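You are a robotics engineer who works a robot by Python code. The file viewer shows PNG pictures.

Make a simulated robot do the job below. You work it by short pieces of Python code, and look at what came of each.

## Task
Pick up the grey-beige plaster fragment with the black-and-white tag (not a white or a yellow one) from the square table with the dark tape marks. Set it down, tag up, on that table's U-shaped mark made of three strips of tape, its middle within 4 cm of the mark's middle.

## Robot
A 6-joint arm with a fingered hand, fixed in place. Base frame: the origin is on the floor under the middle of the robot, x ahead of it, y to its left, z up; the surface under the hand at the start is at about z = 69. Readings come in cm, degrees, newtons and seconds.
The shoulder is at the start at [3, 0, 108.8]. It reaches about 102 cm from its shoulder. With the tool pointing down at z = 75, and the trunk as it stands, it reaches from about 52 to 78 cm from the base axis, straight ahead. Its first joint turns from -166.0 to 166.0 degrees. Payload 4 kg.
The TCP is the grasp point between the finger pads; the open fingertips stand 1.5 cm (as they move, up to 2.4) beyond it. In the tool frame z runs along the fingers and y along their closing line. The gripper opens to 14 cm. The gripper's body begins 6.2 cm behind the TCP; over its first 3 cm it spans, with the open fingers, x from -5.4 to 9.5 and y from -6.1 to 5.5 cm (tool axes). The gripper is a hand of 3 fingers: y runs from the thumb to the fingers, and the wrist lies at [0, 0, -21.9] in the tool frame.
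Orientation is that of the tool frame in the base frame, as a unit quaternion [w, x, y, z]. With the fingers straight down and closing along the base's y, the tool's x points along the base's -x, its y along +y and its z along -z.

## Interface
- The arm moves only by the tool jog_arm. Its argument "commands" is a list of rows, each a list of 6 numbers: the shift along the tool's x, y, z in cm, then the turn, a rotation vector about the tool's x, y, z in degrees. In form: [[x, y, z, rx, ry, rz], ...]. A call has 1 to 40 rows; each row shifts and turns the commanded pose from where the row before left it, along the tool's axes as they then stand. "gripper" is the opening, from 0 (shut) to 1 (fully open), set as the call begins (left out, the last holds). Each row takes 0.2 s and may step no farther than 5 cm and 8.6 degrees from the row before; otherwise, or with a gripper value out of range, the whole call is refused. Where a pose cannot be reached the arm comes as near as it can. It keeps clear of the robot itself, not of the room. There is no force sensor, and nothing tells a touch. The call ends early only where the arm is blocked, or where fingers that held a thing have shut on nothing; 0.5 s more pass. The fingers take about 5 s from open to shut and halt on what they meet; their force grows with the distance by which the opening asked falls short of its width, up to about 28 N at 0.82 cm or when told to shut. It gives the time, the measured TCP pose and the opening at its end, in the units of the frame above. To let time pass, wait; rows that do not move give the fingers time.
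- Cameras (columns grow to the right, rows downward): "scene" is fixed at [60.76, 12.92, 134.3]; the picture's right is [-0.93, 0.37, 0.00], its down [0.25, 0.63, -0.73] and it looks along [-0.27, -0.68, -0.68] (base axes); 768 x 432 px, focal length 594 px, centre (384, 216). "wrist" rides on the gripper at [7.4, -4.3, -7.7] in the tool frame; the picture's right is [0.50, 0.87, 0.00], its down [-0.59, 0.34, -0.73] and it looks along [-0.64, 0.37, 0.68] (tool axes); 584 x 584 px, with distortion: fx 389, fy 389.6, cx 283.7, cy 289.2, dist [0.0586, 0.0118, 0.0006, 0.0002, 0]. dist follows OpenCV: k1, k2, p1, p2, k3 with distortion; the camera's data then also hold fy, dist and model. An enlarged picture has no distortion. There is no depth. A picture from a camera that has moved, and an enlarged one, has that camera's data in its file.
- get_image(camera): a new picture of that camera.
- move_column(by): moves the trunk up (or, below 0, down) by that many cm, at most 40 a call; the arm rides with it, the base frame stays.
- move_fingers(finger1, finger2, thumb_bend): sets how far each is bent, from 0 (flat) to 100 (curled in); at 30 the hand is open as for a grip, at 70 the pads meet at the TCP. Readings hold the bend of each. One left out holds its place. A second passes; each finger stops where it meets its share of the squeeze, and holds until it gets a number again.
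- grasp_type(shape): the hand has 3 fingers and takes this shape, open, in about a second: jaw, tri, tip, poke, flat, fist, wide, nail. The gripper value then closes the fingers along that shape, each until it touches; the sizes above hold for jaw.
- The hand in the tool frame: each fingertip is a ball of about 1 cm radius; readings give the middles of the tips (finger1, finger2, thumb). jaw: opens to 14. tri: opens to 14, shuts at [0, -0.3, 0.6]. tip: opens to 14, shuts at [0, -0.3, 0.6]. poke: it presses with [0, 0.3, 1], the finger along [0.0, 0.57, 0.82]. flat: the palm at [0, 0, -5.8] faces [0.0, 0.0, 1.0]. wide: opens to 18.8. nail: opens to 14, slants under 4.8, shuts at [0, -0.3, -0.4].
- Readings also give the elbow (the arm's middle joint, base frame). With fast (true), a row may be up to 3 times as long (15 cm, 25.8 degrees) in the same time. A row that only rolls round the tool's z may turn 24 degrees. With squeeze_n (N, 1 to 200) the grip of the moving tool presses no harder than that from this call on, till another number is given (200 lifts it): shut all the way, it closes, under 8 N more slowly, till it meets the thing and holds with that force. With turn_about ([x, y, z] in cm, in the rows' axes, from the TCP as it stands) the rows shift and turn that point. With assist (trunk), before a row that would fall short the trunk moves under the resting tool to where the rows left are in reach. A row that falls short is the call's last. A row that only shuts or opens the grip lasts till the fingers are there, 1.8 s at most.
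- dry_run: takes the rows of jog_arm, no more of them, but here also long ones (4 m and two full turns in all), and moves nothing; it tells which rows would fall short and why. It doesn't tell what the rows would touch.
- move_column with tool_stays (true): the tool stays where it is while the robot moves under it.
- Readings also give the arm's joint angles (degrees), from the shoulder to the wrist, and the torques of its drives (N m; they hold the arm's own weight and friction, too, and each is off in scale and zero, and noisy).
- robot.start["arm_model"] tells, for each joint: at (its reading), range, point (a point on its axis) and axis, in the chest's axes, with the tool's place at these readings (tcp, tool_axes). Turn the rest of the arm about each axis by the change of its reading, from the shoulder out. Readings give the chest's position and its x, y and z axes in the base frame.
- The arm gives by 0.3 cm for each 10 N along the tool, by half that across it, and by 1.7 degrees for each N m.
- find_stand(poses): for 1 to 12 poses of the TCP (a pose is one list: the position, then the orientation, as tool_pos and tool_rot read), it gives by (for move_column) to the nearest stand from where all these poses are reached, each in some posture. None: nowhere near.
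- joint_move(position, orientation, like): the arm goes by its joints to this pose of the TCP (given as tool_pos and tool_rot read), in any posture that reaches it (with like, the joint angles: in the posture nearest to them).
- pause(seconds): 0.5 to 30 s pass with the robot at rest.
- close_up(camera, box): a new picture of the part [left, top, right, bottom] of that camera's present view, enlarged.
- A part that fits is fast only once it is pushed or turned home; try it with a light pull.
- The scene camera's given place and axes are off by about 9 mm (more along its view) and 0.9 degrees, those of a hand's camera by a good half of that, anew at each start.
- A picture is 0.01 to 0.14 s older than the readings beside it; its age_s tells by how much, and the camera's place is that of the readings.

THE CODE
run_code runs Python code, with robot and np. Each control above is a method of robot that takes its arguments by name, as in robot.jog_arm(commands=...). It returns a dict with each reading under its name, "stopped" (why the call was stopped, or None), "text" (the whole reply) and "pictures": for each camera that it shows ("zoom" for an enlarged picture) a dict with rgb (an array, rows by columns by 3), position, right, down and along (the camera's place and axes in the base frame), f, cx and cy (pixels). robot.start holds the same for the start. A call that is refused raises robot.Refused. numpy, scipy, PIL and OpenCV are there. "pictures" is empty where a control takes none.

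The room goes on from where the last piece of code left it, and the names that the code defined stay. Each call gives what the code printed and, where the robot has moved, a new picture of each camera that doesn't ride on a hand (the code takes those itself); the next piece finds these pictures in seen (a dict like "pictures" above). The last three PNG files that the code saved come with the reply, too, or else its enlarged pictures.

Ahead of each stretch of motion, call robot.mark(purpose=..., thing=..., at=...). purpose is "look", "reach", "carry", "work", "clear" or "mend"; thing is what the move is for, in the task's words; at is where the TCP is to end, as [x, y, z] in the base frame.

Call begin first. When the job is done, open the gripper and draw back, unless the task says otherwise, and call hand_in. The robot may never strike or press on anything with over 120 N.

Request:
begin()

```text
The code runs in /workdir/runs/start0.
clock: 0.0
tool_pos: [8.63, -45.76, 93.39]
tool_rot: [-0.001, 0.003, 1.0, 0.0]
finger_gap: 14.02
shape: jaw
bend: [30.0, 30.0, 30.0]
fingertips: [[6.93, 3.93, 0.6], [-6.94, 3.99, 0.58], [0.01, -7.97, 0.55]]
joint angles: [82.8, 24.9, 0.0, 141.9, -0.2, 90.0, -172.5]
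joint torques: [1.2, -15.27, 0.05, -4.09, -0.09, 0.31, 0.0]
elbow: [4.72, -15.04, 141.6]
trunk travel left (down, up): [-8.7, 50.3]
chest position: [0.12, 0.13, 108.71]
chest axes: [[1.0, 0.0002, -0.0001], [-0.0002, 1.0, 0.0001], [0.0001, -0.0001, 1.0]]
at 0 s; pictures: scene
```

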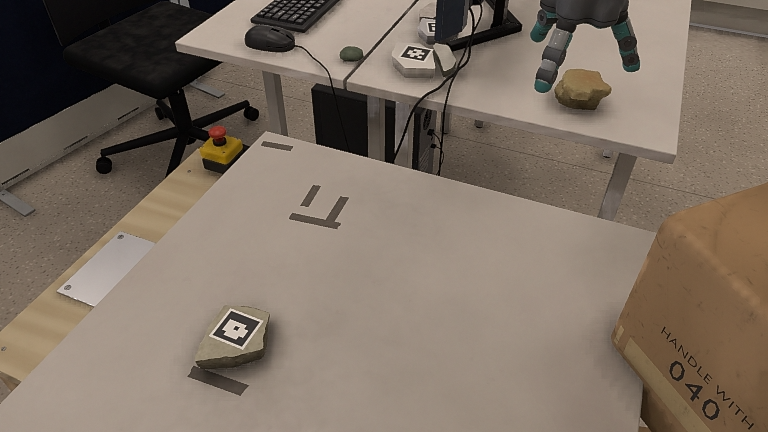

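```python
from PIL import Image
s=robot.start
print({k:v for k,v in s.items() if k not in('pictures','text')})
for k,p in s['pictures'].items(): print(k,{a:b for a,b in p.items() if a!='rgb'})
z1=robot.close_up(camera='scene',box=[170,285,300,405])['pictures']['zoom']
z2=robot.close_up(camera='scene',box=[250,125,380,245])['pictures']['zoom']
w=robot.get_image(camera='wrist')['pictures']['wrist']
for n,p in (('z1',z1),('z2',z2),('w',w)):
    Image.fromarray(p['rgb']).save(n+'.png'); print(n,p['rgb'].shape,{a:b for a,b in p.items() if a!='rgb'})
```

```text
{'stopped': None, 'clock': 0.0, 'tool_pos': [8.63, -45.76, 93.39], 'tool_rot': [-0.001, 0.003, 1.0, 0.0], 'finger_gap': 14.02, 'shape': 'jaw', 'bend': [30.0, 30.0, 30.0], 'fingertips': [[6.93, 3.93, 0.6], [-6.94, 3.99, 0.58], [0.01, -7.97, 0.55]], 'joint angles': [82.8, 24.9, 0.0, 141.9, -0.2, 90.0, -172.5], 'joint torques': [1.2, -15.27, 0.05, -4.09, -0.09, 0.31, 0.0], 'elbow': [4.72, -15.04, 141.6], 'trunk travel left (down, up)': [-8.7, 50.3], 'chest position': [0.12, 0.13, 108.71], 'chest axes': [[1.0, 0.0002, -0.0001], [-0.0002, 1.0, 0.0001], [0.0001, -0.0001, 1.0]], 'arm_model': {'at': [82.78, 24.93, 0.0, 141.89, -0.16, 90.0, -172.46], 'range': [[-164.0, 164.0], [-52.0, 84.0], [0.0, 0.0], [28.0, 167.0], [-164.0, 164.0], [-115.0, 115.0], [-172.0, 172.0]], 'point': [[3.0, 0.01, -16.54], [2.99, 0.01, 0.02], [3.57, -4.55, 9.93], [4.92, -15.2, 33.04], [7.53, -35.78, 6.6], [8.78, -45.7, 6.6], [8.76, -45.71, 0.1]], 'axis': [[0.0001, -0.0001, -1.0], [0.0, 0.0, 0.0], [0.0, 0.0, 0.0], [0.0, 0.0, 0.0], [0.1256, -0.9921, 0.0001], [0.9921, 0.1256, -0.0027], [-0.0027, -0.0005, -1.0]], 'slides': [False, False, False, False, False, False, False], 'tcp': [8.72, -45.71, -15.3], 'tool_axes': [[-1.0, 0.0057, 0.0027], [0.0057, 1.0,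 -0.0005], [-0.0027, -0.0005, -1.0]]}}
scene {'position': array([ 60.76,  12.92, 134.3 ]), 'right': array([-0.9289,  0.3703,  0.    ]), 'down': array([ 0.2521,  0.6324, -0.7325]), 'along': array([-0.2713, -0.6804, -0.6808]), 'f': 593.5, 'cx': 384.0, 'cy': 216.0, 'age_s': 0.036}
wrist {'position': array([  1.24, -49.95, 101.16]), 'right': array([-4.963e-01,  8.682e-01,  7.000e-04]), 'down': array([0.5913, 0.3374, 0.7325]), 'along': array([ 0.6356,  0.3639, -0.6808]), 'f': 389.0, 'cx': 283.7, 'cy': 289.2, 'fy': 389.6, 'dist': array([0.0586, 0.0118, 0.0006, 0.0002, 0.    ]), 'model': 'radial', 'age_s': 0.02}
z1 (432, 768, 3) {'position': array([ 60.76,  12.92, 134.3 ]), 'right': array([-0.9289,  0.3703,  0.    ]), 'down': array([ 0.2521,  0.6324, -0.7325]), 'along': array([-0.2713, -0.6804, -0.6808]), 'f': 2136.4, 'cx': 920.4, 'cy': -248.4, 'age_s': 0.036}
z2 (432, 768, 3) {'position': array([ 60.76,  12.92, 134.3 ]), 'right': array([-0.9289,  0.3703,  0.    ]), 'down': array([ 0.2521,  0.6324, -0.7325]), 'along': array([-0.2713, -0.6804, -0.6808]), 'f': 2136.4, 'cx': 632.4, 'cy': 327.6, 'age_s': 0.036}
w (584, 584, 3) {'position': array([  1.24, -49.95, 101.16]), 'right': array([-4.963e-01,  8.682e-01,  7.000e-04]), 'down': array([0.5913, 0.3374, 0.7325]), 'along': array([ 0.6356,  0.3639, -0.6808]), 'f': 389.0, 'cx': 283.7, 'cy': 289.2, 'fy': 389.6, 'dist': array([0.0586, 0.0118, 0.0006, 0.0002, 0.    ]), 'model': 'radial', 'age_s': 0.02}
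at 0 s; pictures: z1.png, z2.png, w.png
```

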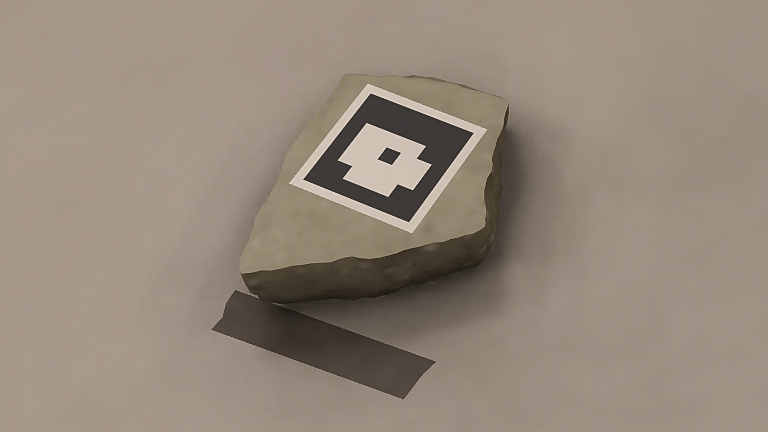

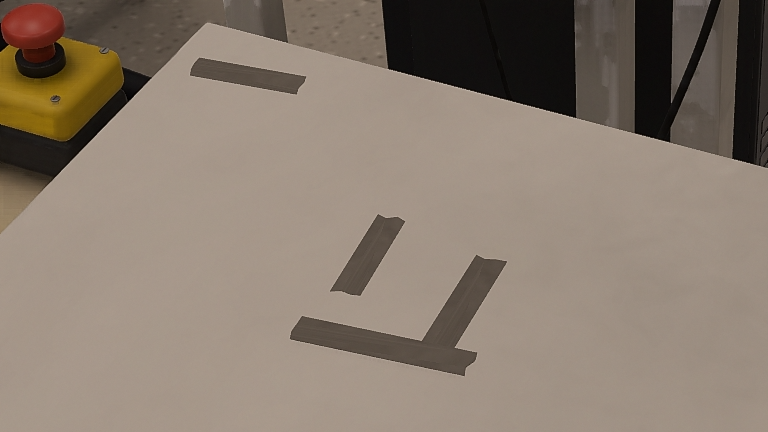

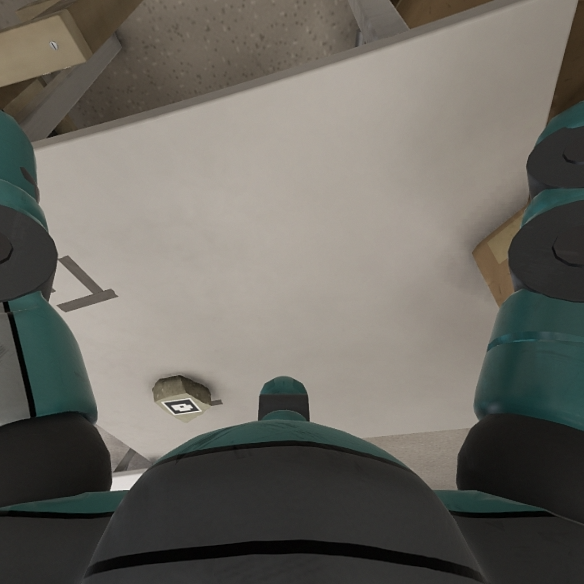

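```python
z3=robot.close_up(camera='wrist',box=[135,350,235,450])['pictures']['zoom']
z4=robot.close_up(camera='wrist',box=[35,235,135,335])['pictures']['zoom']
z5=robot.close_up(camera='scene',box=[170,300,298,372])['pictures']['zoom']
for n,p in (('z3',z3),('z4',z4),('z5',z5)):
    Image.fromarray(p['rgb']).save(n+'.png'); print(n,p['rgb'].shape,{a:b for a,b in p.items() if a!='rgb'})
```

```text
z3 (584, 584, 3) {'position': array([  1.24, -49.95, 101.16]), 'right': array([-4.963e-01,  8.682e-01,  7.000e-04]), 'down': array([0.5913, 0.3374, 0.7325]), 'along': array([ 0.6356,  0.3639, -0.6808]), 'f': 2293.6, 'cx': 867.6, 'cy': -353.0, 'age_s': 0.02}
z4 (584, 584, 3) {'position': array([  1.24, -49.95, 101.16]), 'right': array([-4.963e-01,  8.682e-01,  7.000e-04]), 'down': array([0.5913, 0.3374, 0.7325]), 'along': array([ 0.6356,  0.3639, -0.6808]), 'f': 2297.3, 'cx': 1443.8, 'cy': 316.8, 'age_s': 0.02}
z5 (432, 768, 3) {'position': array([ 60.76,  12.92, 134.3 ]), 'right': array([-0.9289,  0.3703,  0.    ]), 'down': array([ 0.2521,  0.6324, -0.7325]), 'along': array([-0.2713, -0.6804, -0.6808]), 'f': 3560.7, 'cx': 1284.0, 'cy': -504.0, 'age_s': 0.036}
at 0 s; pictures: z3.png, z4.png, z5.png
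```

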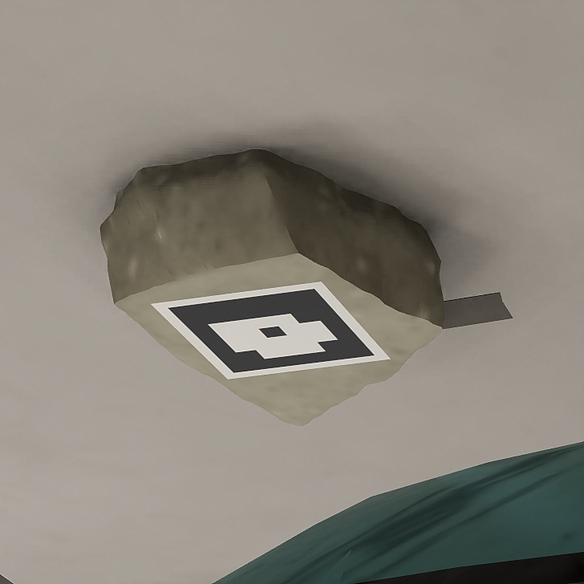

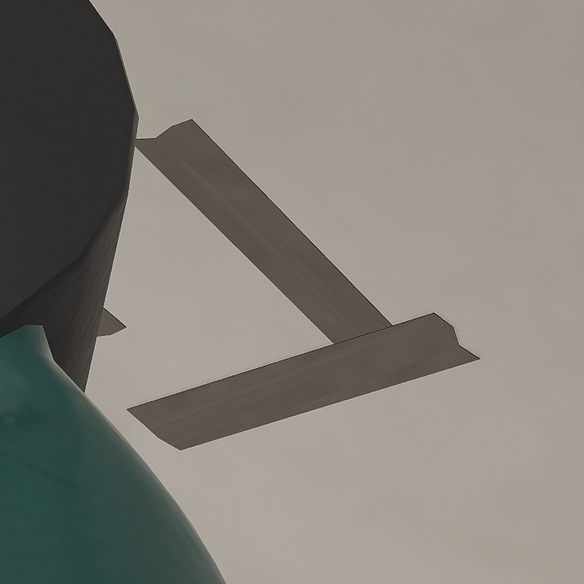

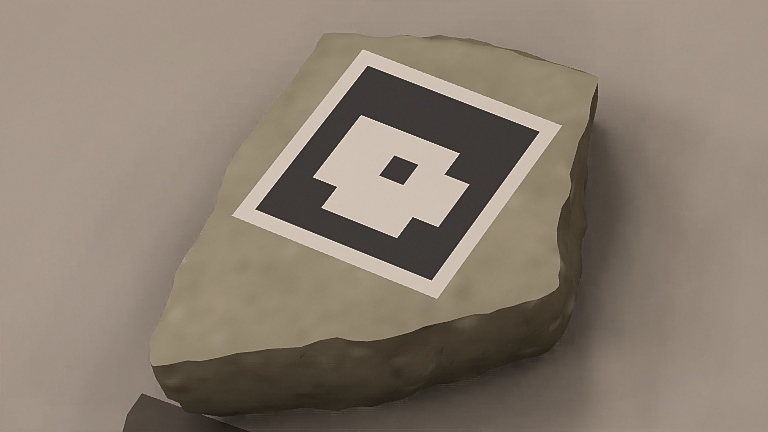

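```python
def ray(p,u,v):
    d=p['along']+p['right']*(u-p['cx'])/p['f']+p['down']*(v-p['cy'])/p.get('fy',p['f'])
    return np.array(p['position'],float),d/np.linalg.norm(d)
def tri(*rs):
    A=np.zeros((3,3));b=np.zeros(3)
    for o,d in rs:
        M=np.eye(3)-np.outer(d,d);A+=M;b+=M@o
    x=np.linalg.solve(A,b)
    return x,[float(np.linalg.norm(np.cross(x-o,d))) for o,d in rs]
def onz(p,u,v,z):
    o,d=ray(p,u,v);return o+d*(z-o[2])/d[2]
np.set_printoptions(precision=2,suppress=True)
C={'A':((362,49),(151,304)),'B':((561,126),(321,282)),'C':((437,298),(391,358)),'D':((232,214),(228,379)),
'P1':((325,33),(115,304)),'P2':((598,76),(298,253)),'P3':((558,290),(443,326)),'P4':((152,364),(302,426))}
X={}
for k,(a,b) in C.items():
    X[k],e=tri(ray(z5,*a),ray(z3,*b));print(k,X[k],np.round(e,2))
for k,(a,b) in {'u1':((302,316),(127,409)),'u2':((290,339),(181,450)),'u3':((465,376),(480,358)),'u4':((477,352),(434,313)),'u5':((507,261),(192,120)),'u6':((477,255),(135,146))}.items():
    x,e=tri(ray(z2,*a),ray(z4,*b));print(k,x,np.round(e,2),onz(z2,*a,69),onz(z4,*b,69))
for k,(a,b) in {'t1':((436,362),(500,292)),'t2':((404,399),(513,318))}.items():
    x,e=tri(ray(z1,*a),ray(z3,*b));print(k,x,np.round(e,2),onz(z1,*a,69),onz(z3,*b,69))
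for a in [(378,214),(405,221),(360,295),(330,291)]: print(onz(z2,*a,69))
for a in [(266,131),(655,232),(0,400),(640,432),(614,340),(665,217)]: print('table',a,onz(s['pictures']['scene'],*a,69))
```

```text
A [ 61.04 -38.81  72.49] [0.85 0.85]
B [ 57.49 -35.27  72.48] [0.81 0.81]
C [ 60.85 -32.01  72.43] [0.8 0.8]
D [ 64.4  -35.55  72.47] [0.83 0.83]
P1 [ 61.72 -39.62  72.4 ] [0.85 0.85]
P2 [ 56.43 -36.31  72.41] [0.83 0.83]
P3 [ 58.5 -31.4  72.3] [0.78 0.78]
P4 [ 66.52 -32.61  72.35] [0.8 0.8]
u1 [ 48.19 -56.54  69.63] [0.99 0.99] [ 48.31 -58.58  69.  ] [ 47.81 -55.88  69.  ]
u2 [ 49.07 -55.32  69.62] [0.97 0.97] [ 49.21 -57.31  69.  ] [ 48.71 -54.67  69.  ]
u3 [ 42.62 -50.32  69.67] [0.94 0.94] [ 42.71 -52.16  69.  ] [ 42.38 -49.68  69.  ]
u4 [ 41.67 -51.47  69.71] [0.96 0.96] [ 41.73 -53.42  69.  ] [ 41.43 -50.81  69.  ]
u5 [ 38.5  -56.58  69.72] [1. 1.] [ 38.47 -58.72  69.  ] [ 38.22 -55.92  69.  ]
u6 [ 39.68 -57.4   69.78] [1. 1.] [ 39.62 -59.64  69.  ] [ 39.46 -56.76  69.  ]
t1 [ 61.2  -28.87  69.41] [0.74 0.74] [ 61.59 -29.9   69.  ] [ 60.93 -28.31  69.  ]
t2 [ 62.5  -27.89  69.42] [0.73 0.73] [ 62.9  -28.91  69.  ] [ 62.26 -27.32  69.  ]
[ 43.05 -64.21  69.  ]
[ 42.01 -63.24  69.  ]
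[ 45.48 -58.98  69.  ]
[ 46.68 -59.75  69.  ]
table (266, 131) [ 46.84 -82.85  69.  ]
table (655, 232) [ -3.43 -33.15  69.  ]
table (0, 400) [ 90.1  -39.15  69.  ]
table (640, 432) [20.77 -7.1  69.  ]
table (614, 340) [ 15.45 -18.78  69.  ]
table (665, 217) [ -7.28 -35.34  69.  ]
at 0 s; pictures: none, as the robot has not moved
```

```python
from scipy.spatial.transform import Rotation as Rot
from PIL import ImageDraw
def R_of(q): return Rot.from_quat([q[1],q[2],q[3],q[0]]).as_matrix()
def proj(p,x):
    d=np.asarray(x,float)-p['position'];return np.array([p['cx']+p['f']*(d@p['right'])/(d@p['along']),p['cy']+p.get('fy',p['f'])*(d@p['down'])/(d@p['along'])])
z6=robot.close_up(camera='scene',box=[500,10,670,105])['pictures']['zoom']
R0=R_of(s['tool_rot']);p0=np.array(s['tool_pos'])
im=Image.fromarray(z6['rgb']);dr=ImageDraw.Draw(im)
tips0=[p0+R0@np.array(t) for t in s['fingertips']]
for t in tips0:
    u=proj(z6,t);r=z6['f']/((t-z6['position'])@z6['along']);print(t,u,r)
    dr.ellipse([u[0]-r,u[1]-r,u[0]+r,u[1]+r],outline='red')
im=im.resize((1536,864));im.save('z6.png')
```

```text
[  1.72 -41.79  92.8 ] [613.7  304.12] 32.89929370819902
[ 15.59 -41.81  92.8 ] [223.89 394.16] 34.482663047003236
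[  8.57 -53.73  92.84] [203.23 169.97] 30.55852426517356
at 0 s; pictures: z6.png
```

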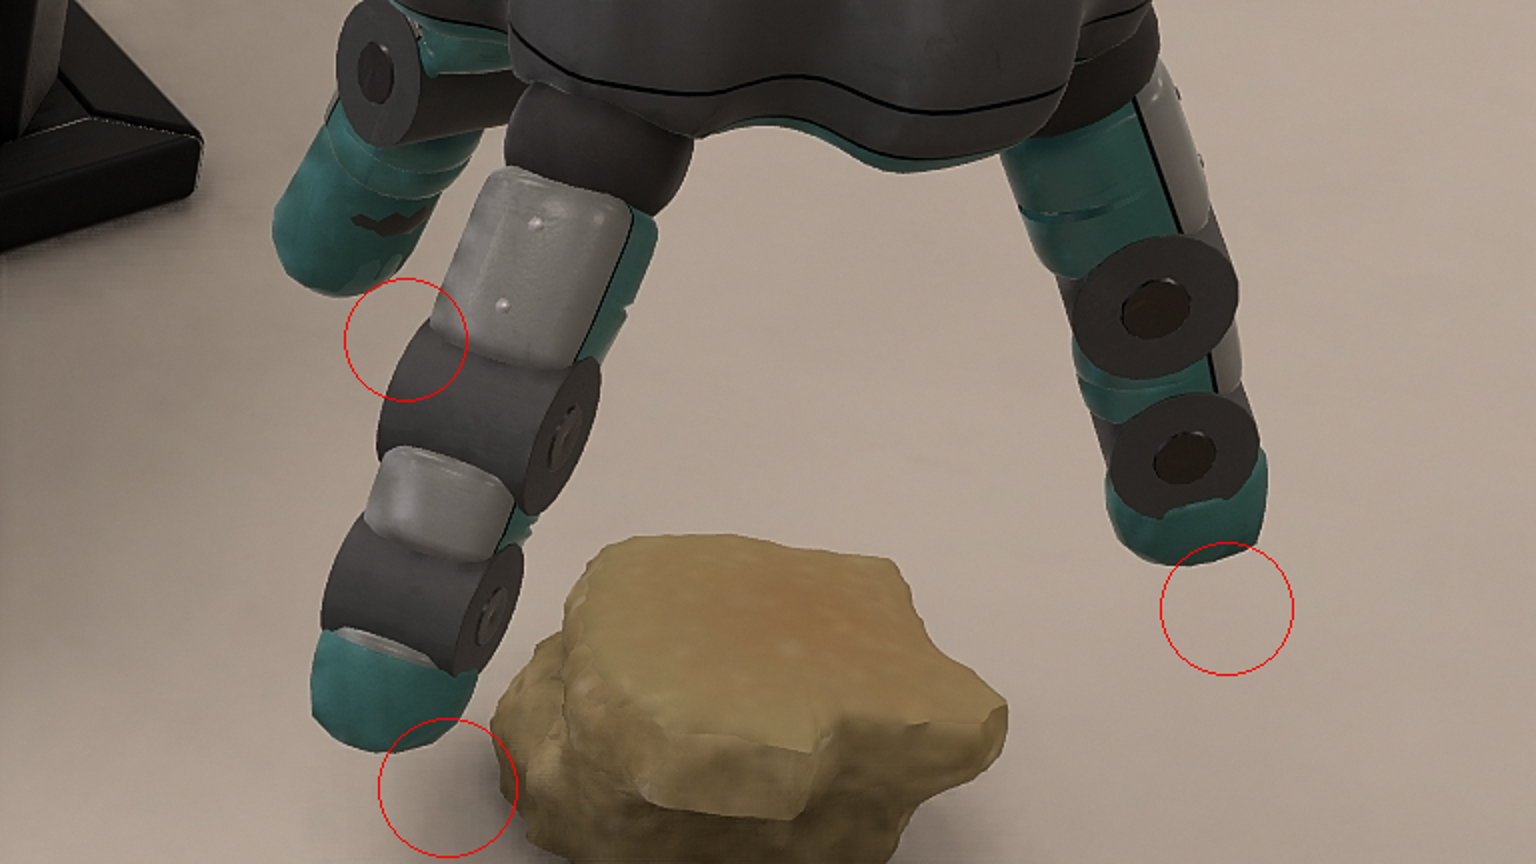

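```python
from scipy.optimize import least_squares
def adj(p,c):
    B=np.array([p['right'],p['down'],p['along']]).T
    q=dict(p);q['position']=p['position']+B@c[:3]
    B2=B@Rot.from_rotvec(np.radians(c[3:6])).as_matrix()
    q['right'],q['down'],q['along']=B2.T;return q
obs=[]
for k,(a,b) in C.items(): obs+=[(k,'s',z5,a),(k,'w',z3,b)]
U={'u1':((302,316),(127,409)),'u2':((290,339),(181,450)),'u3':((465,376),(480,358)),'u4':((477,352),(434,313)),'u5':((507,261),(192,120)),'u6':((477,255),(135,146))}
for k,(a,b) in U.items():
    if k!='u6': obs+=[(k,'s',z2,a),(k,'w',z4,b)]
for k,(a,b) in {'t1':((436,362),(500,292)),'t2':((404,399),(513,318))}.items(): obs+=[(k,'s',z1,a),(k,'w',z3,b)]
known=[(tips0[0],z6,(591,247)),(tips0[1],z6,(194,338.5)),(tips0[2],z6,(170,114.5))]
def bundle():
    names=sorted({o[0] for o in obs})
    x0=np.concatenate([np.zeros(12),[69]]+[tri(*[ray(o[2],*o[3]) for o in obs if o[0]==n])[0] for n in names])
    def res(x):
        cs,cw,zt=x[:6],x[6:12],x[12];P=dict(zip(names,x[13:].reshape(-1,3)))
        r=list(cs/np.array([.6,.6,.9,.6,.6,.6]))+list(cw/np.array([.3,.3,.5,.35,.35,.35]))+[(zt-69)/.5]
        for n,c,p,uv in obs:
            q=adj(p,cs if c=='s' else cw);r+=list((proj(q,P[n])-uv)/(5 if n[0]=='P' else 2))
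        for X_,p,uv in known: r+=list((proj(adj(p,cs),X_)-uv)/7)
        for n in names:
            if n[0] in 'ut': r.append((P[n][2]-zt)/.03)
        return np.array(r)
    o=least_squares(res,x0);x=o.x
    sd=np.sqrt(np.diag(np.linalg.inv(o.jac.T@o.jac)))
    print('cost',o.cost,'cs',x[:6],'cw',x[6:12],'table',x[12],sd[12],sd[13:16])
    return x[:6],x[6:12],x[12],dict(zip(names,x[13:].reshape(-1,3)))
cs,cw,zt,P=bundle()
for k,v in P.items(): print(k,v)
Up=np.array([onz(adj(z2,cs),*a,zt) for a in [(378,214),(405,221),(360,295),(330,291),(302,316),(290,339),(465,376),(477,352),(507,261),(477,255),(421,341),(454,347)]])
print(Up,Up.mean(0))
for a in [(614,340),(665,217),(768,183),(640,385)]: print('box',a,onz(adj(s['pictures']['scene'],cs),*a,zt))
def topview(p,z,c,half=10,ppc=35):
    import cv2
    n=int(2*half*ppc);g=(np.arange(n)-n/2)/ppc
    XX,YY=np.meshgrid(c[0]+g,c[1]-g);D=np.stack([XX,YY,np.full_like(XX,z)],-1)-p['position']
    u=p['cx']+p['f']*(D@p['right'])/(D@p['along']);v=p['cy']+p['f']*(D@p['down'])/(D@p['along'])
    return cv2.remap(p['rgb'],u.astype('f4'),v.astype('f4'),cv2.INTER_LINEAR)
zt_top=np.mean([P[k][2] for k in 'ABCD'])
Image.fromarray(np.hstack([topview(adj(z1,cs),zt_top,(61,-34)),topview(adj(z2,cs),zt,(44,-56))])).save('top.png')
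```

```text
cost 2.7289041644643057 cs [ 0.33  0.64  0.55 -0.57  0.43  0.24] cw [ 0.    0.01 -0.13 -0.04 -0.03  0.04] table 69.03781677169613 0.3081740141960083 [0.46 0.38 0.3 ]
A [ 60.78 -38.29  72.05]
B [ 57.31 -34.7   72.04]
C [ 60.66 -31.46  72.03]
D [ 64.14 -35.04  72.07]
P1 [ 61.44 -39.1   71.96]
P2 [ 56.26 -35.74  71.96]
P3 [ 58.35 -30.83  71.9 ]
P4 [ 66.26 -32.1   71.98]
t1 [ 61.06 -28.3   69.04]
t2 [ 62.36 -27.33  69.04]
u1 [ 47.86 -55.96  69.04]
u2 [ 48.75 -54.75  69.04]
u3 [ 42.42 -49.73  69.04]
u4 [ 41.47 -50.88  69.04]
u5 [ 38.25 -55.99  69.04]
[[ 42.69 -61.32  69.04]
 [ 41.68 -60.38  69.04]
 [ 45.09 -56.3   69.04]
 [ 46.25 -57.06  69.04]
 [ 47.86 -55.95  69.04]
 [ 48.74 -54.73  69.04]
 [ 42.42 -49.69  69.04]
 [ 41.46 -50.9   69.04]
 [ 38.25 -55.98  69.04]
 [ 39.38 -56.88  69.04]
 [ 43.49 -52.46  69.04]
 [ 42.28 -51.57  69.04]] [ 43.3  -55.27  69.04]
box (614, 340) [ 15.89 -17.01  69.04]
box (665, 217) [ -6.33 -32.91  69.04]
box (768, 183) [-28.15 -33.    69.04]
box (640, 385) [ 17.12 -10.48  69.04]
at 0 s; pictures: top.png
```

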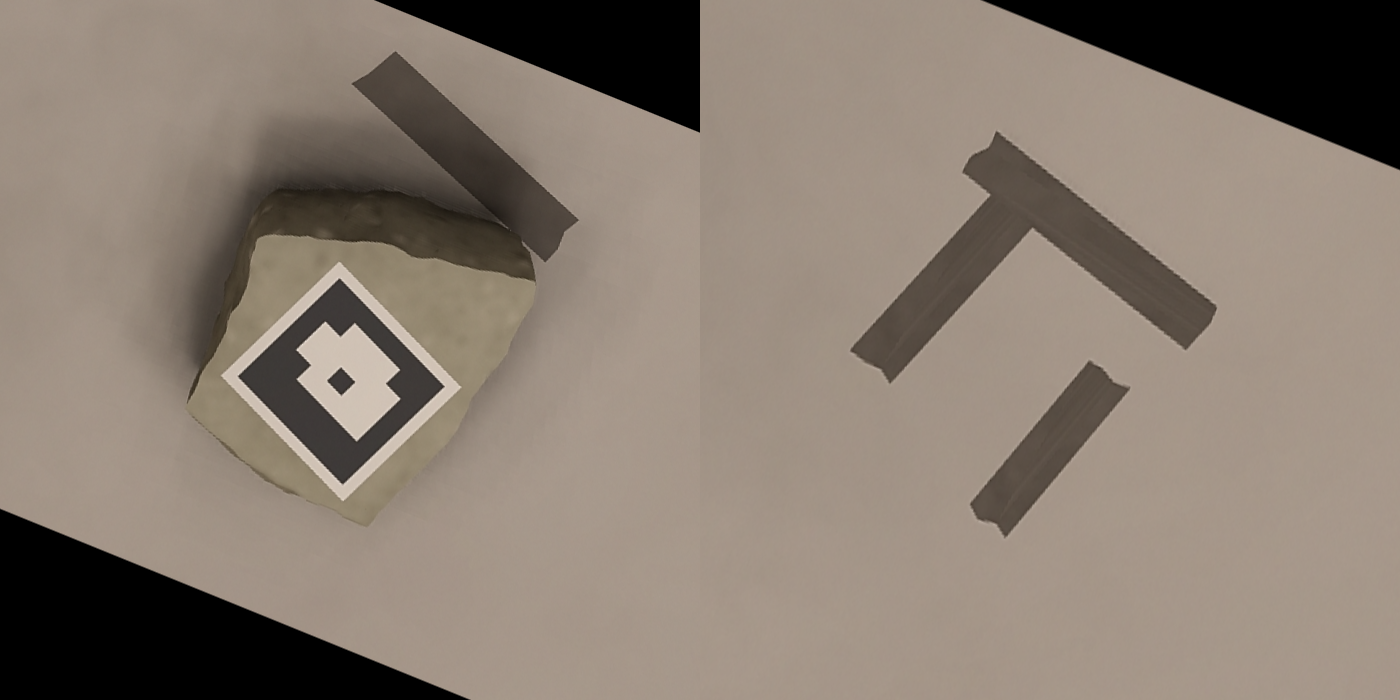

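```python
def Rdown(thumb_deg):
    a=np.radians(thumb_deg);y=-np.array([np.cos(a),np.sin(a),0]);z=np.array([0,0,-1.]);return np.array([np.cross(y,z),y,z]).T
def rows_from(poses,p,R):
    rows=[]
    for q,Q in poses:
        rows.append([float(v) for v in list(R.T@(q-p))+list(np.degrees(Rot.from_matrix(R.T@Q).as_rotvec()))]);p,R=q,Q
    return rows
def ease(t): return .5-.5*np.cos(np.pi*t)
def bez(pts,t):
    pts=[np.array(x,float) for x in pts]
    while len(pts)>1: pts=[a*(1-t)+b*t for a,b in zip(pts,pts[1:])]
    return pts[0]
def path(pts,Ra,Rb,n):
    rv=Rot.from_matrix(Ra.T@Rb).as_rotvec()
    return [(bez(pts,ease(i/n)),Ra@Rot.from_rotvec(rv*ease(i/n)).as_matrix()) for i in range(1,n+1)]
Rg=Rdown(218);ph=np.array([60.6,-34.7,79.5])
rows=rows_from(path([p0,[30,-43,93],[58,-35.3,89],ph],R0,Rg,24),p0,R0)
print(np.max([np.linalg.norm(r[:3]) for r in rows]),np.max([np.linalg.norm(r[3:]) for r in rows]))
print(robot.dry_run(commands=rows)['text'])
allp=[(ph,Rg),(np.array([60.6,-34.7,71.7]),Rg),(np.array([52,-45,79]),Rdown(207)),(np.array([43.3,-55.4,71.7]),Rdown(196))]
print(robot.dry_run(commands=rows_from(allp,p0,R0))['text'])
```

```text
4.295865990902626 3.3712529905919117
every row is in reach
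fingertips at the last pose, as now bent (base frame): [[59.5, -26.7, 78.9], [68.1, -37.7, 78.9], [54.4, -39.6, 78.9]]
every row is in reach
fingertips at the last pose, as now bent (base frame): [[45.3, -47.5, 71.1], [49.2, -61.0, 71.1], [35.7, -57.6, 71.1]]
at 0 s; pictures: scene
```

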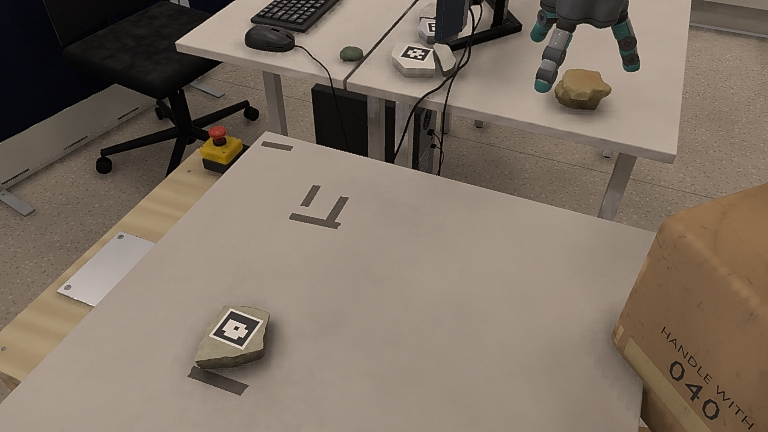

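```python
robot.mark(purpose='reach',thing='grey-beige plaster fragment with the tag',at=[60.6,-34.7,71.7])
r=robot.jog_arm(commands=rows,gripper=0.8)
print(r['text'])
w2=robot.get_image(camera='wrist')['pictures']['wrist']
Image.fromarray(w2['rgb']).save('w.png')
u=proj(w2,[61,-34.7,71.5]);print(u)
z7=robot.close_up(camera='wrist',box=[int(u[0]-145),max(0,int(u[1]-165)),int(u[0]+145),max(0,int(u[1]-165))+290])['pictures']['zoom']
Image.fromarray(z7['rgb']).save('z7.png')
z8=robot.close_up(camera='scene',box=[100,240,360,386])['pictures']['zoom']
Image.fromarray(z8['rgb']).save('z8.png')
for k in ['A','B','C','D','P1','P2','P3','P4']: print(k,proj(adj(z7,cw),P[k]))
```

```text
clock: 5.2
tool_pos: [60.66, -34.68, 79.39]
tool_rot: [-0.001, 0.438, 0.899, -0.001]
finger_gap: 11.23
shape: jaw
bend: [38.0, 38.0, 38.0]
fingertips: [[5.7, 3.28, 0.63], [-5.78, 3.33, 0.64], [0.02, -6.61, 0.61]]
joint angles: [30.9, 64.5, 0.0, 133.3, -0.2, 90.1, -68.9]
joint torques: [0.71, -26.1, -0.09, -5.05, -0.09, 0.29, 0.03]
elbow: [31.25, -16.84, 124.42]
joints allow a turn about the tool's z of: [240.0, -100.0]
trunk travel left (down, up): [-8.7, 50.3]
chest position: [0.14, 0.13, 108.71]
chest axes: [[1.0, 0.0, -0.0003], [0.0, 1.0, 0.0001], [0.0003, -0.0001, 1.0]]
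[285.28 164.12]
A [140.18 381.43]
B [216.95 165.28]
C [437.62 266.26]
D [327.79 449.8 ]
P1 [124.35 412.86]
P2 [138.09 127.91]
P3 [439.37 133.43]
P4 [467.4 475.8]
at 5 s; pictures: scene, w.png, z7.png, z8.png
```

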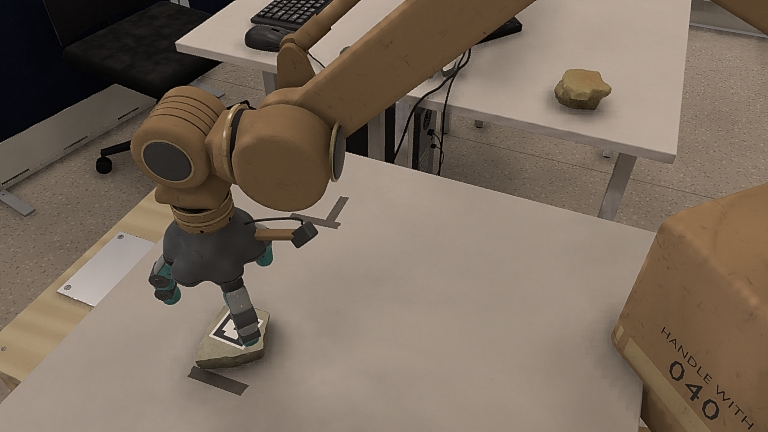

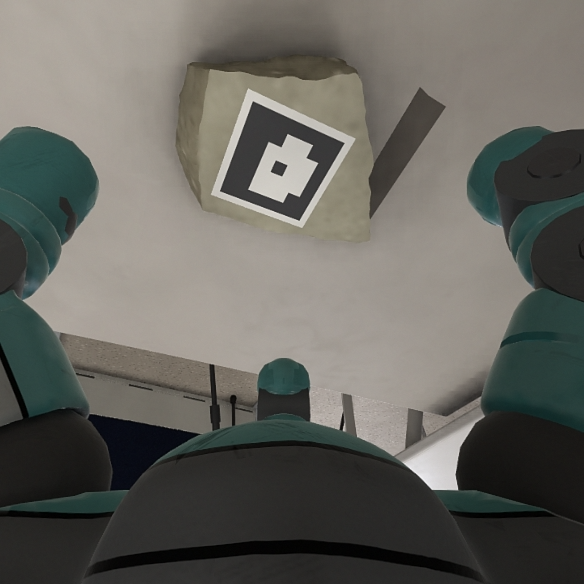

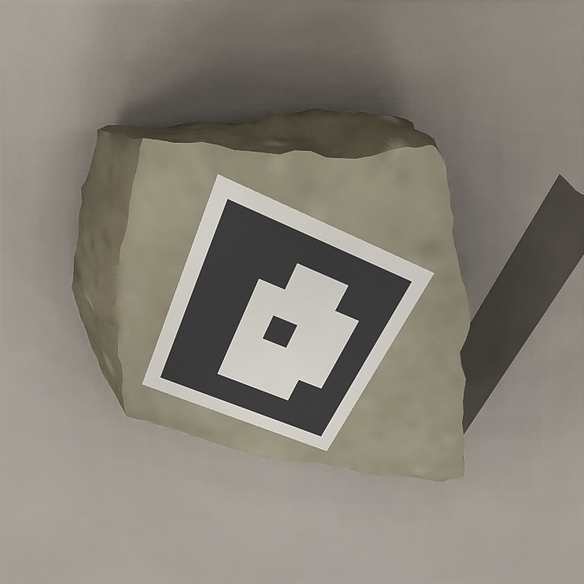

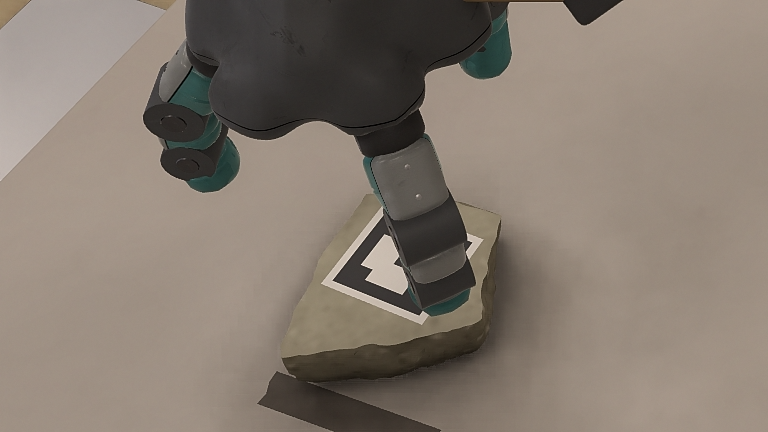

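```python
for k,uv in {'A':(142,384),'B':(218,175),'C':(434,273),'D':(327,451),'P1':(126,415),'P2':(142,139),'P3':(437,146),'P4':(464,478),'t1':(560,174)}.items(): obs.append((k,'w',z7,uv))
cs,cw,zt,P=bundle()
for k,v in P.items(): print(k,v)
ims=[]
c=(60.7,-34.8)
for p,z in ((adj(z7,cw),72),(adj(z7,cw),70.5),(adj(z1,cs),70.5)):
    im=Image.fromarray(topview(p,z,c,half=8,ppc=32));d=ImageDraw.Draw(im)
    for a in (218,338,98):
        e=np.array([np.cos(np.radians(a)),-np.sin(np.radians(a))]);q=256+e*6.6*32
        d.line([256,256,*q],fill='red');d.ellipse([q[0]-32,q[1]-32,q[0]+32,q[1]+32],outline='red')
    ims.append(np.array(im))
Image.fromarray(np.hstack(ims)).save('top.png')
```

```text
cost 3.4993289589917533 cs [ 0.31  0.75  0.43 -0.52  0.42  0.22] cw [-0.01  0.03 -0.38  0.11  0.01  0.13] table 68.88849671498213 0.22990761606418259 [0.2  0.17 0.24]
A [ 60.85 -38.34  71.9 ]
B [ 57.38 -34.74  71.91]
C [ 60.74 -31.48  71.9 ]
D [ 64.22 -35.07  71.92]
P1 [ 61.51 -39.16  71.81]
P2 [ 56.32 -35.77  71.83]
P3 [ 58.44 -30.83  71.78]
P4 [ 66.36 -32.13  71.84]
t1 [ 61.13 -28.32  68.89]
t2 [ 62.43 -27.34  68.89]
u1 [ 47.9  -56.1   68.89]
u2 [ 48.8  -54.88  68.89]
u3 [ 42.45 -49.83  68.89]
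u4 [ 41.5  -50.98  68.89]
u5 [ 38.26 -56.13  68.89]
at 5 s; pictures: top.png
```

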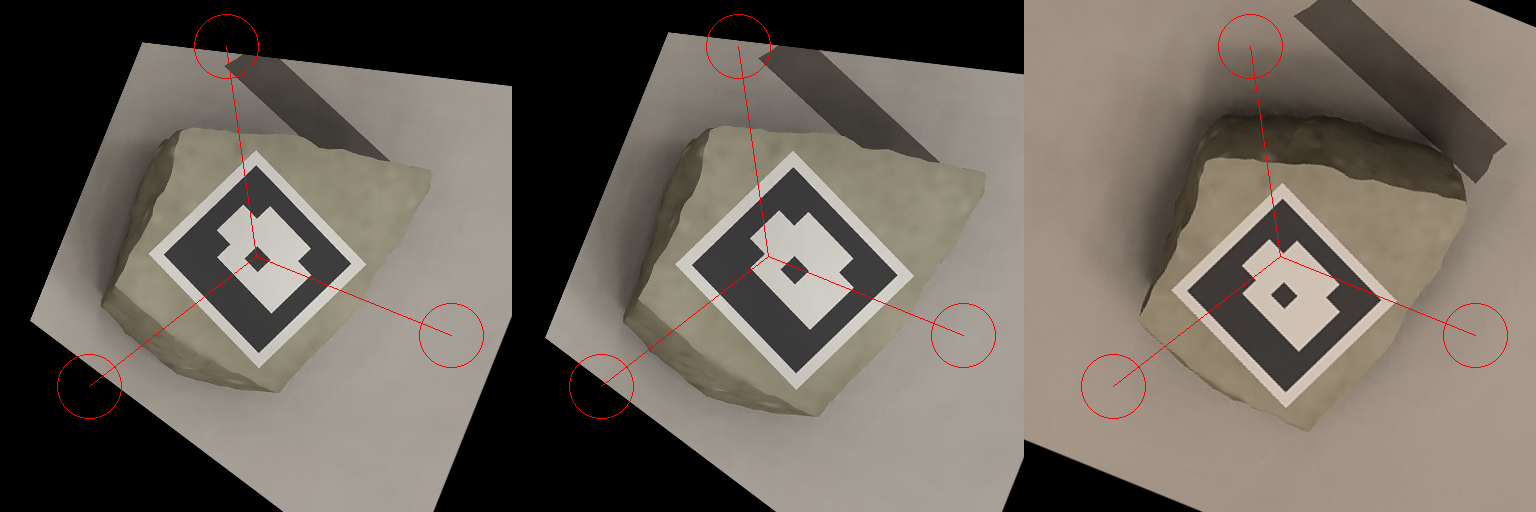

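```python
import cv2
def enh(p,box,sc,lo=20,hi=170):
    a=p['rgb'][box[1]:box[3],box[0]:box[2]].astype('f4')
    a=cv2.resize(a,None,fx=sc,fy=sc,interpolation=cv2.INTER_CUBIC)
    return (np.clip((a-lo)/(hi-lo),0,1)**.8*255).astype('u1')
Image.fromarray(enh(z3,(80,130,460,440),3)).save('e3.png')
Image.fromarray(enh(z7,(50,90,490,500),2.5)).save('e7.png')
Image.fromarray(enh(z5,(130,10,630,430),2.5)).save('e5.png')
a3,a7,a5=adj(z3,cw),adj(z7,cw),adj(z5,cs)
print(a7['position'])
for uv in [(275,200),(268,180),(265,170),(262,150)]:
    print(uv,tri(ray(a3,*uv),ray(a7,100,130)))
for uv in [(140,168),(170,163),(215,157),(262,150),(300,166),(345,187),(395,207),(420,224)]: print('bottom',uv,onz(a3,*uv,zt))
for uv in [(182,410),(230,415),(300,411),(380,403),(430,384),(500,365),(550,352)]: print('bottom scene',uv,onz(a5,*uv,zt))
for uv in [(80,195),(72,285),(90,355)]:
    print('sil',uv,[onz(a7,*uv,z) for z in (69,70,71)])
for uv in [(440,36),(480,41),(530,55)]:
    print('sil5',uv,[onz(a5,*uv,z) for z in (69,70,71)])
```

```text
[ 52.62 -31.34  87.41]
(275, 200) (array([ 56.14, -36.73,  70.64]), [0.04935963197614761, 0.04935963197615746])
(268, 180) (array([ 56.28, -36.96,  70.02]), [0.020966008799887876, 0.02096600879989563])
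(265, 170) (array([ 56.35, -37.07,  69.71]), [0.012857840562195742, 0.012857840562190073])
(262, 150) (array([ 56.47, -37.24,  69.1 ]), [0.034149278032703206, 0.0341492780327031])
bottom (140, 168) [ 59.36 -39.74  68.89]
bottom (170, 163) [ 58.7  -39.1   68.89]
bottom (215, 157) [ 57.79 -38.13  68.89]
bottom (262, 150) [ 56.81 -37.13  68.89]
bottom (300, 166) [ 57.1  -35.95  68.89]
bottom (345, 187) [ 57.57 -34.48  68.89]
bottom (395, 207) [ 57.93 -32.87  68.89]
bottom (420, 224) [ 58.49 -31.9   68.89]
bottom scene (182, 410) [ 66.24 -32.95  68.89]
bottom scene (230, 415) [ 65.34 -32.45  68.89]
bottom scene (300, 411) [ 63.98 -32.    68.89]
bottom scene (380, 403) [ 62.4  -31.57  68.89]
bottom scene (430, 384) [ 61.34 -31.63  68.89]
bottom scene (500, 365) [ 59.88 -31.53  68.89]
bottom scene (550, 352) [ 58.84 -31.45  68.89]
sil (80, 195) [array([ 57.5 , -38.45,  69.  ]), array([ 57.23, -38.06,  70.  ]), array([ 56.97, -37.68,  71.  ])]
sil (72, 285) [array([ 59.25, -39.81,  69.  ]), array([ 58.89, -39.35,  70.  ]), array([ 58.53, -38.89,  71.  ])]
sil (90, 355) [array([ 61.08, -40.46,  69.  ]), array([ 60.62, -39.97,  70.  ]), array([ 60.16, -39.47,  71.  ])]
sil5 (440, 36) [array([ 59.16, -40.48,  69.  ]), array([ 59.18, -39.64,  70.  ]), array([ 59.21, -38.81,  71.  ])]
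sil5 (480, 41) [array([ 58.35, -40.  ,  69.  ]), array([ 58.39, -39.17,  70.  ]), array([ 58.42, -38.35,  71.  ])]
sil5 (530, 55) [array([ 57.4 , -39.18,  69.  ]), array([ 57.45, -38.37,  70.  ]), array([ 57.5 , -37.56,  71.  ])]
at 5 s; pictures: e3.png, e7.png, e5.png
```

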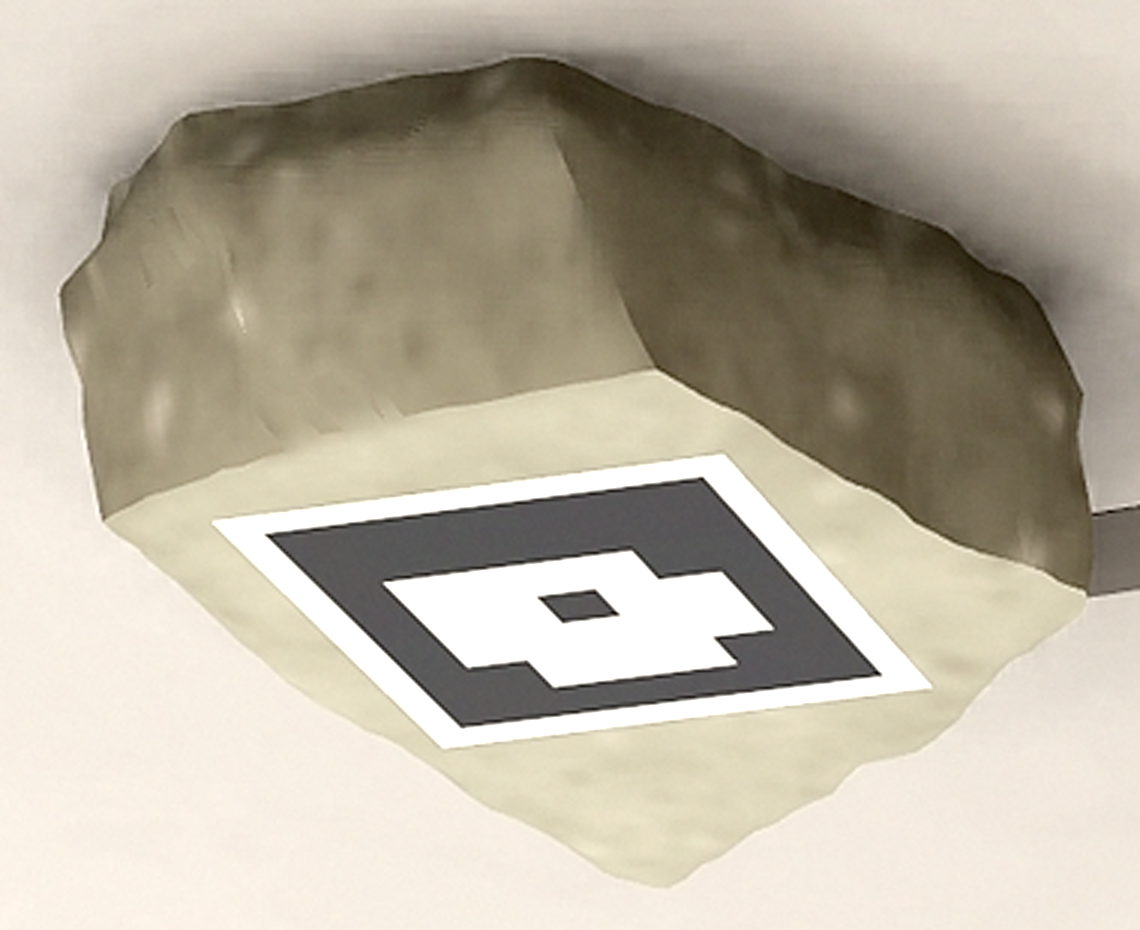

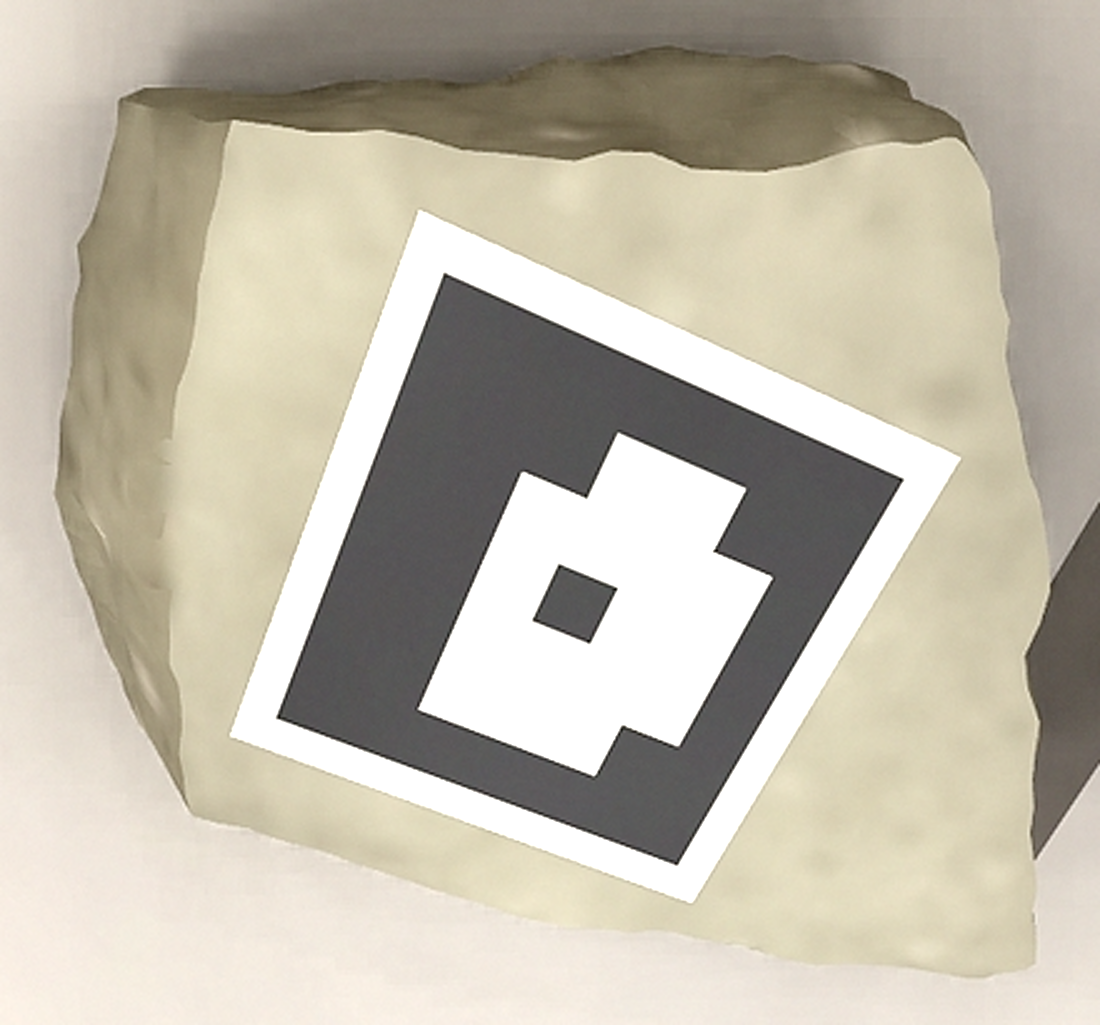

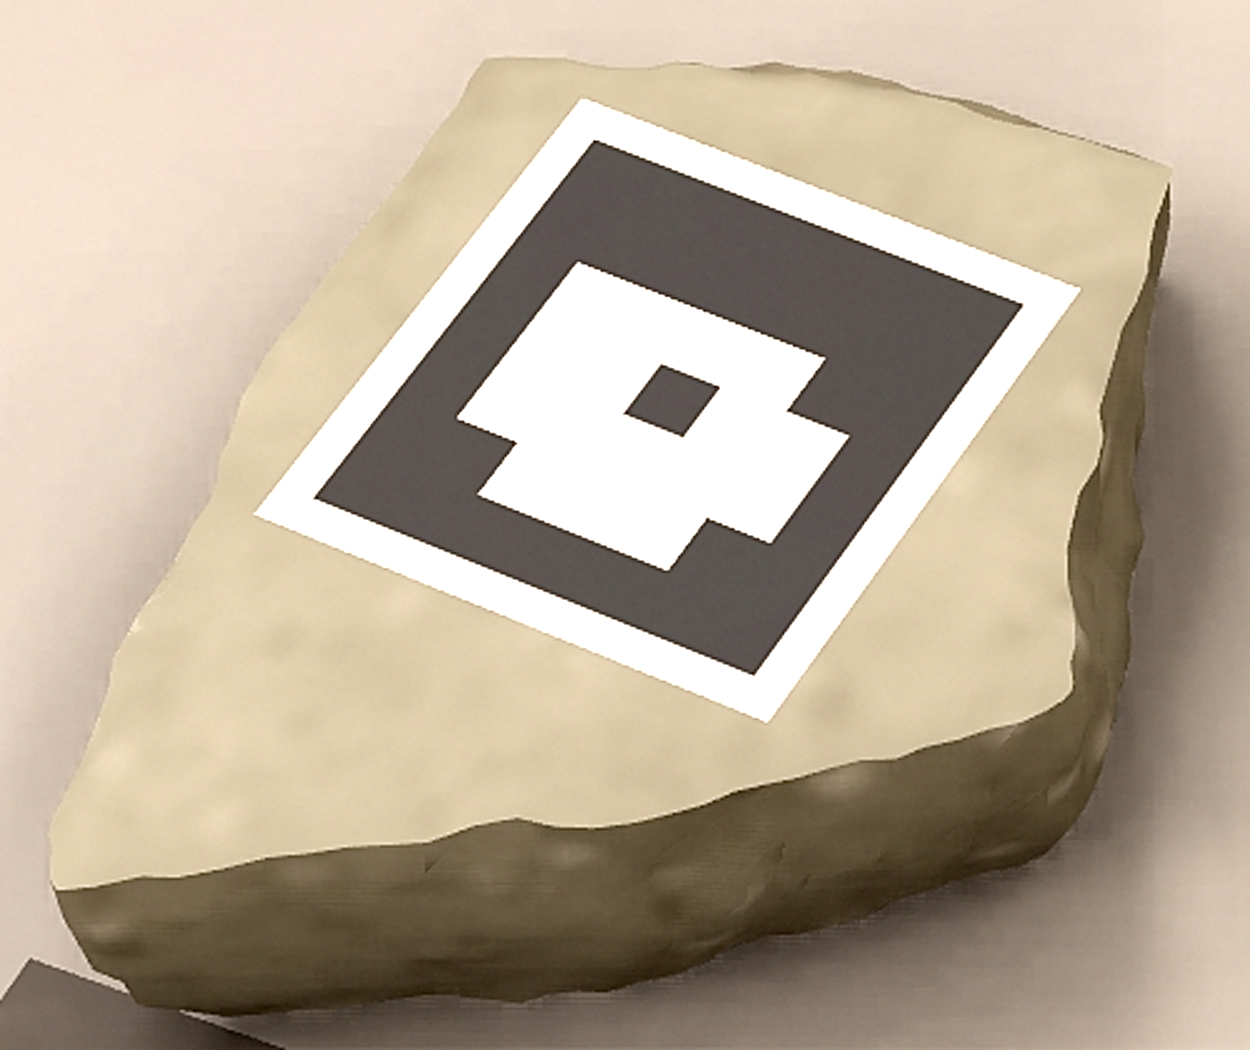

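```python
Rg2=Rdown(181);pg=np.array([60.78,-34.62,71.2])
n=10;rv=Rot.from_matrix(Rg.T@Rg2).as_rotvec()
poses=[(ph+(pg-ph)*ease(i/n),Rg@Rot.from_rotvec(rv*ease(min(1,i/7))).as_matrix()) for i in range(1,n+1)]
rows=rows_from(poses,ph,Rg)
print(np.array(rows))
d=robot.dry_run(commands=rows);print(d['text'])
assert 'every row is in reach' in d['text']
robot.mark(purpose='reach',thing='grey-beige plaster fragment with the tag',at=pg.tolist())
r=robot.jog_arm(commands=rows);print(r['text'])
w3=robot.get_image(camera='wrist')['pictures']['wrist'];Image.fromarray(w3['rgb']).save('w_open.png')
if r['stopped'] is None and np.linalg.norm(np.array(r['tool_pos'])-pg)<0.35:
    r=robot.jog_arm(commands=[[0]*6]*2,gripper=0,squeeze_n=18);print(r['text'])
w4=robot.get_image(camera='wrist')['pictures']['wrist'];Image.fromarray(w4['rgb']).save('w.png')
z8=robot.close_up(camera='scene',box=[100,260,360,406])['pictures']['zoom'];Image.fromarray(z8['rgb']).save('z8.png')
```

```text
[[-0.    0.    0.2   0.    0.    1.83]
 [-0.    0.01  0.59  0.    0.    5.13]
 [-0.    0.02  0.92  0.    0.    7.42]
 [ 0.    0.03  1.16  0.    0.    8.23]
 [ 0.    0.03  1.28  0.    0.    7.42]
 [ 0.01  0.03  1.28  0.    0.    5.13]
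 [ 0.01  0.03  1.16  0.    0.    1.83]
 [ 0.01  0.02  0.92  0.    0.    0.  ]
 [ 0.01  0.01  0.59  0.    0.    0.  ]
 [ 0.    0.    0.2   0.    0.    0.  ]]
every row is in reach
fingertips at the last pose, as now bent (base frame): [[64.0, -28.8, 70.6], [64.2, -40.2, 70.6], [54.2, -34.7, 70.6]]
clock: 7.7
tool_pos: [60.91, -34.7, 71.15]
tool_rot: [0.0, 0.7, 0.714, -0.002]
finger_gap: 11.23
shape: jaw
bend: [38.0, 38.0, 38.0]
fingertips: [[5.7, 3.28, 0.63], [-5.78, 3.33, 0.64], [0.02, -6.61, 0.61]]
joint angles: [30.9, 74.8, 0.0, 138.5, -0.2, 90.0, -31.9]
joint torques: [0.94, -25.75, 0.2, -4.45, -0.08, 0.38, 0.01]
elbow: [33.16, -18.04, 118.56]
joints allow a turn about the tool's z of: [200.0, -140.0]
trunk travel left (down, up): [-8.7, 50.3]
chest position: [0.14, 0.13, 108.71]
chest axes: [[1.0, 0.0, -0.0003], [0.0, 1.0, 0.0001], [0.0003, -0.0001, 1.0]]
clock: 10.2
tool_pos: [60.93, -34.68, 71.13]
tool_rot: [0.001, 0.7, 0.714, -0.002]
finger_gap: 7.32
shape: jaw
bend: [51.0, 48.0, 49.0]
fingertips: [[3.8, 2.22, 0.54], [-4.22, 2.49, 0.41], [-0.01, -4.56, 0.52]]
joint angles: [30.8, 74.8, 0.0, 138.5, -0.3, 89.9, -31.9]
joint torques: [1.73, -26.54, -0.09, -4.65, -0.16, 0.48, 0.03]
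elbow: [33.16, -18.04, 118.56]
joints allow a turn about the tool's z of: [200.0, -140.0]
trunk travel left (down, up): [-8.7, 50.3]
chest position: [0.15, 0.13, 108.71]
chest axes: [[1.0, 0.0, -0.0004], [0.0, 1.0, 0.0001], [0.0004, -0.0001, 1.0]]
at 10 s; pictures: scene, w_open.png, w.png, z8.png
```

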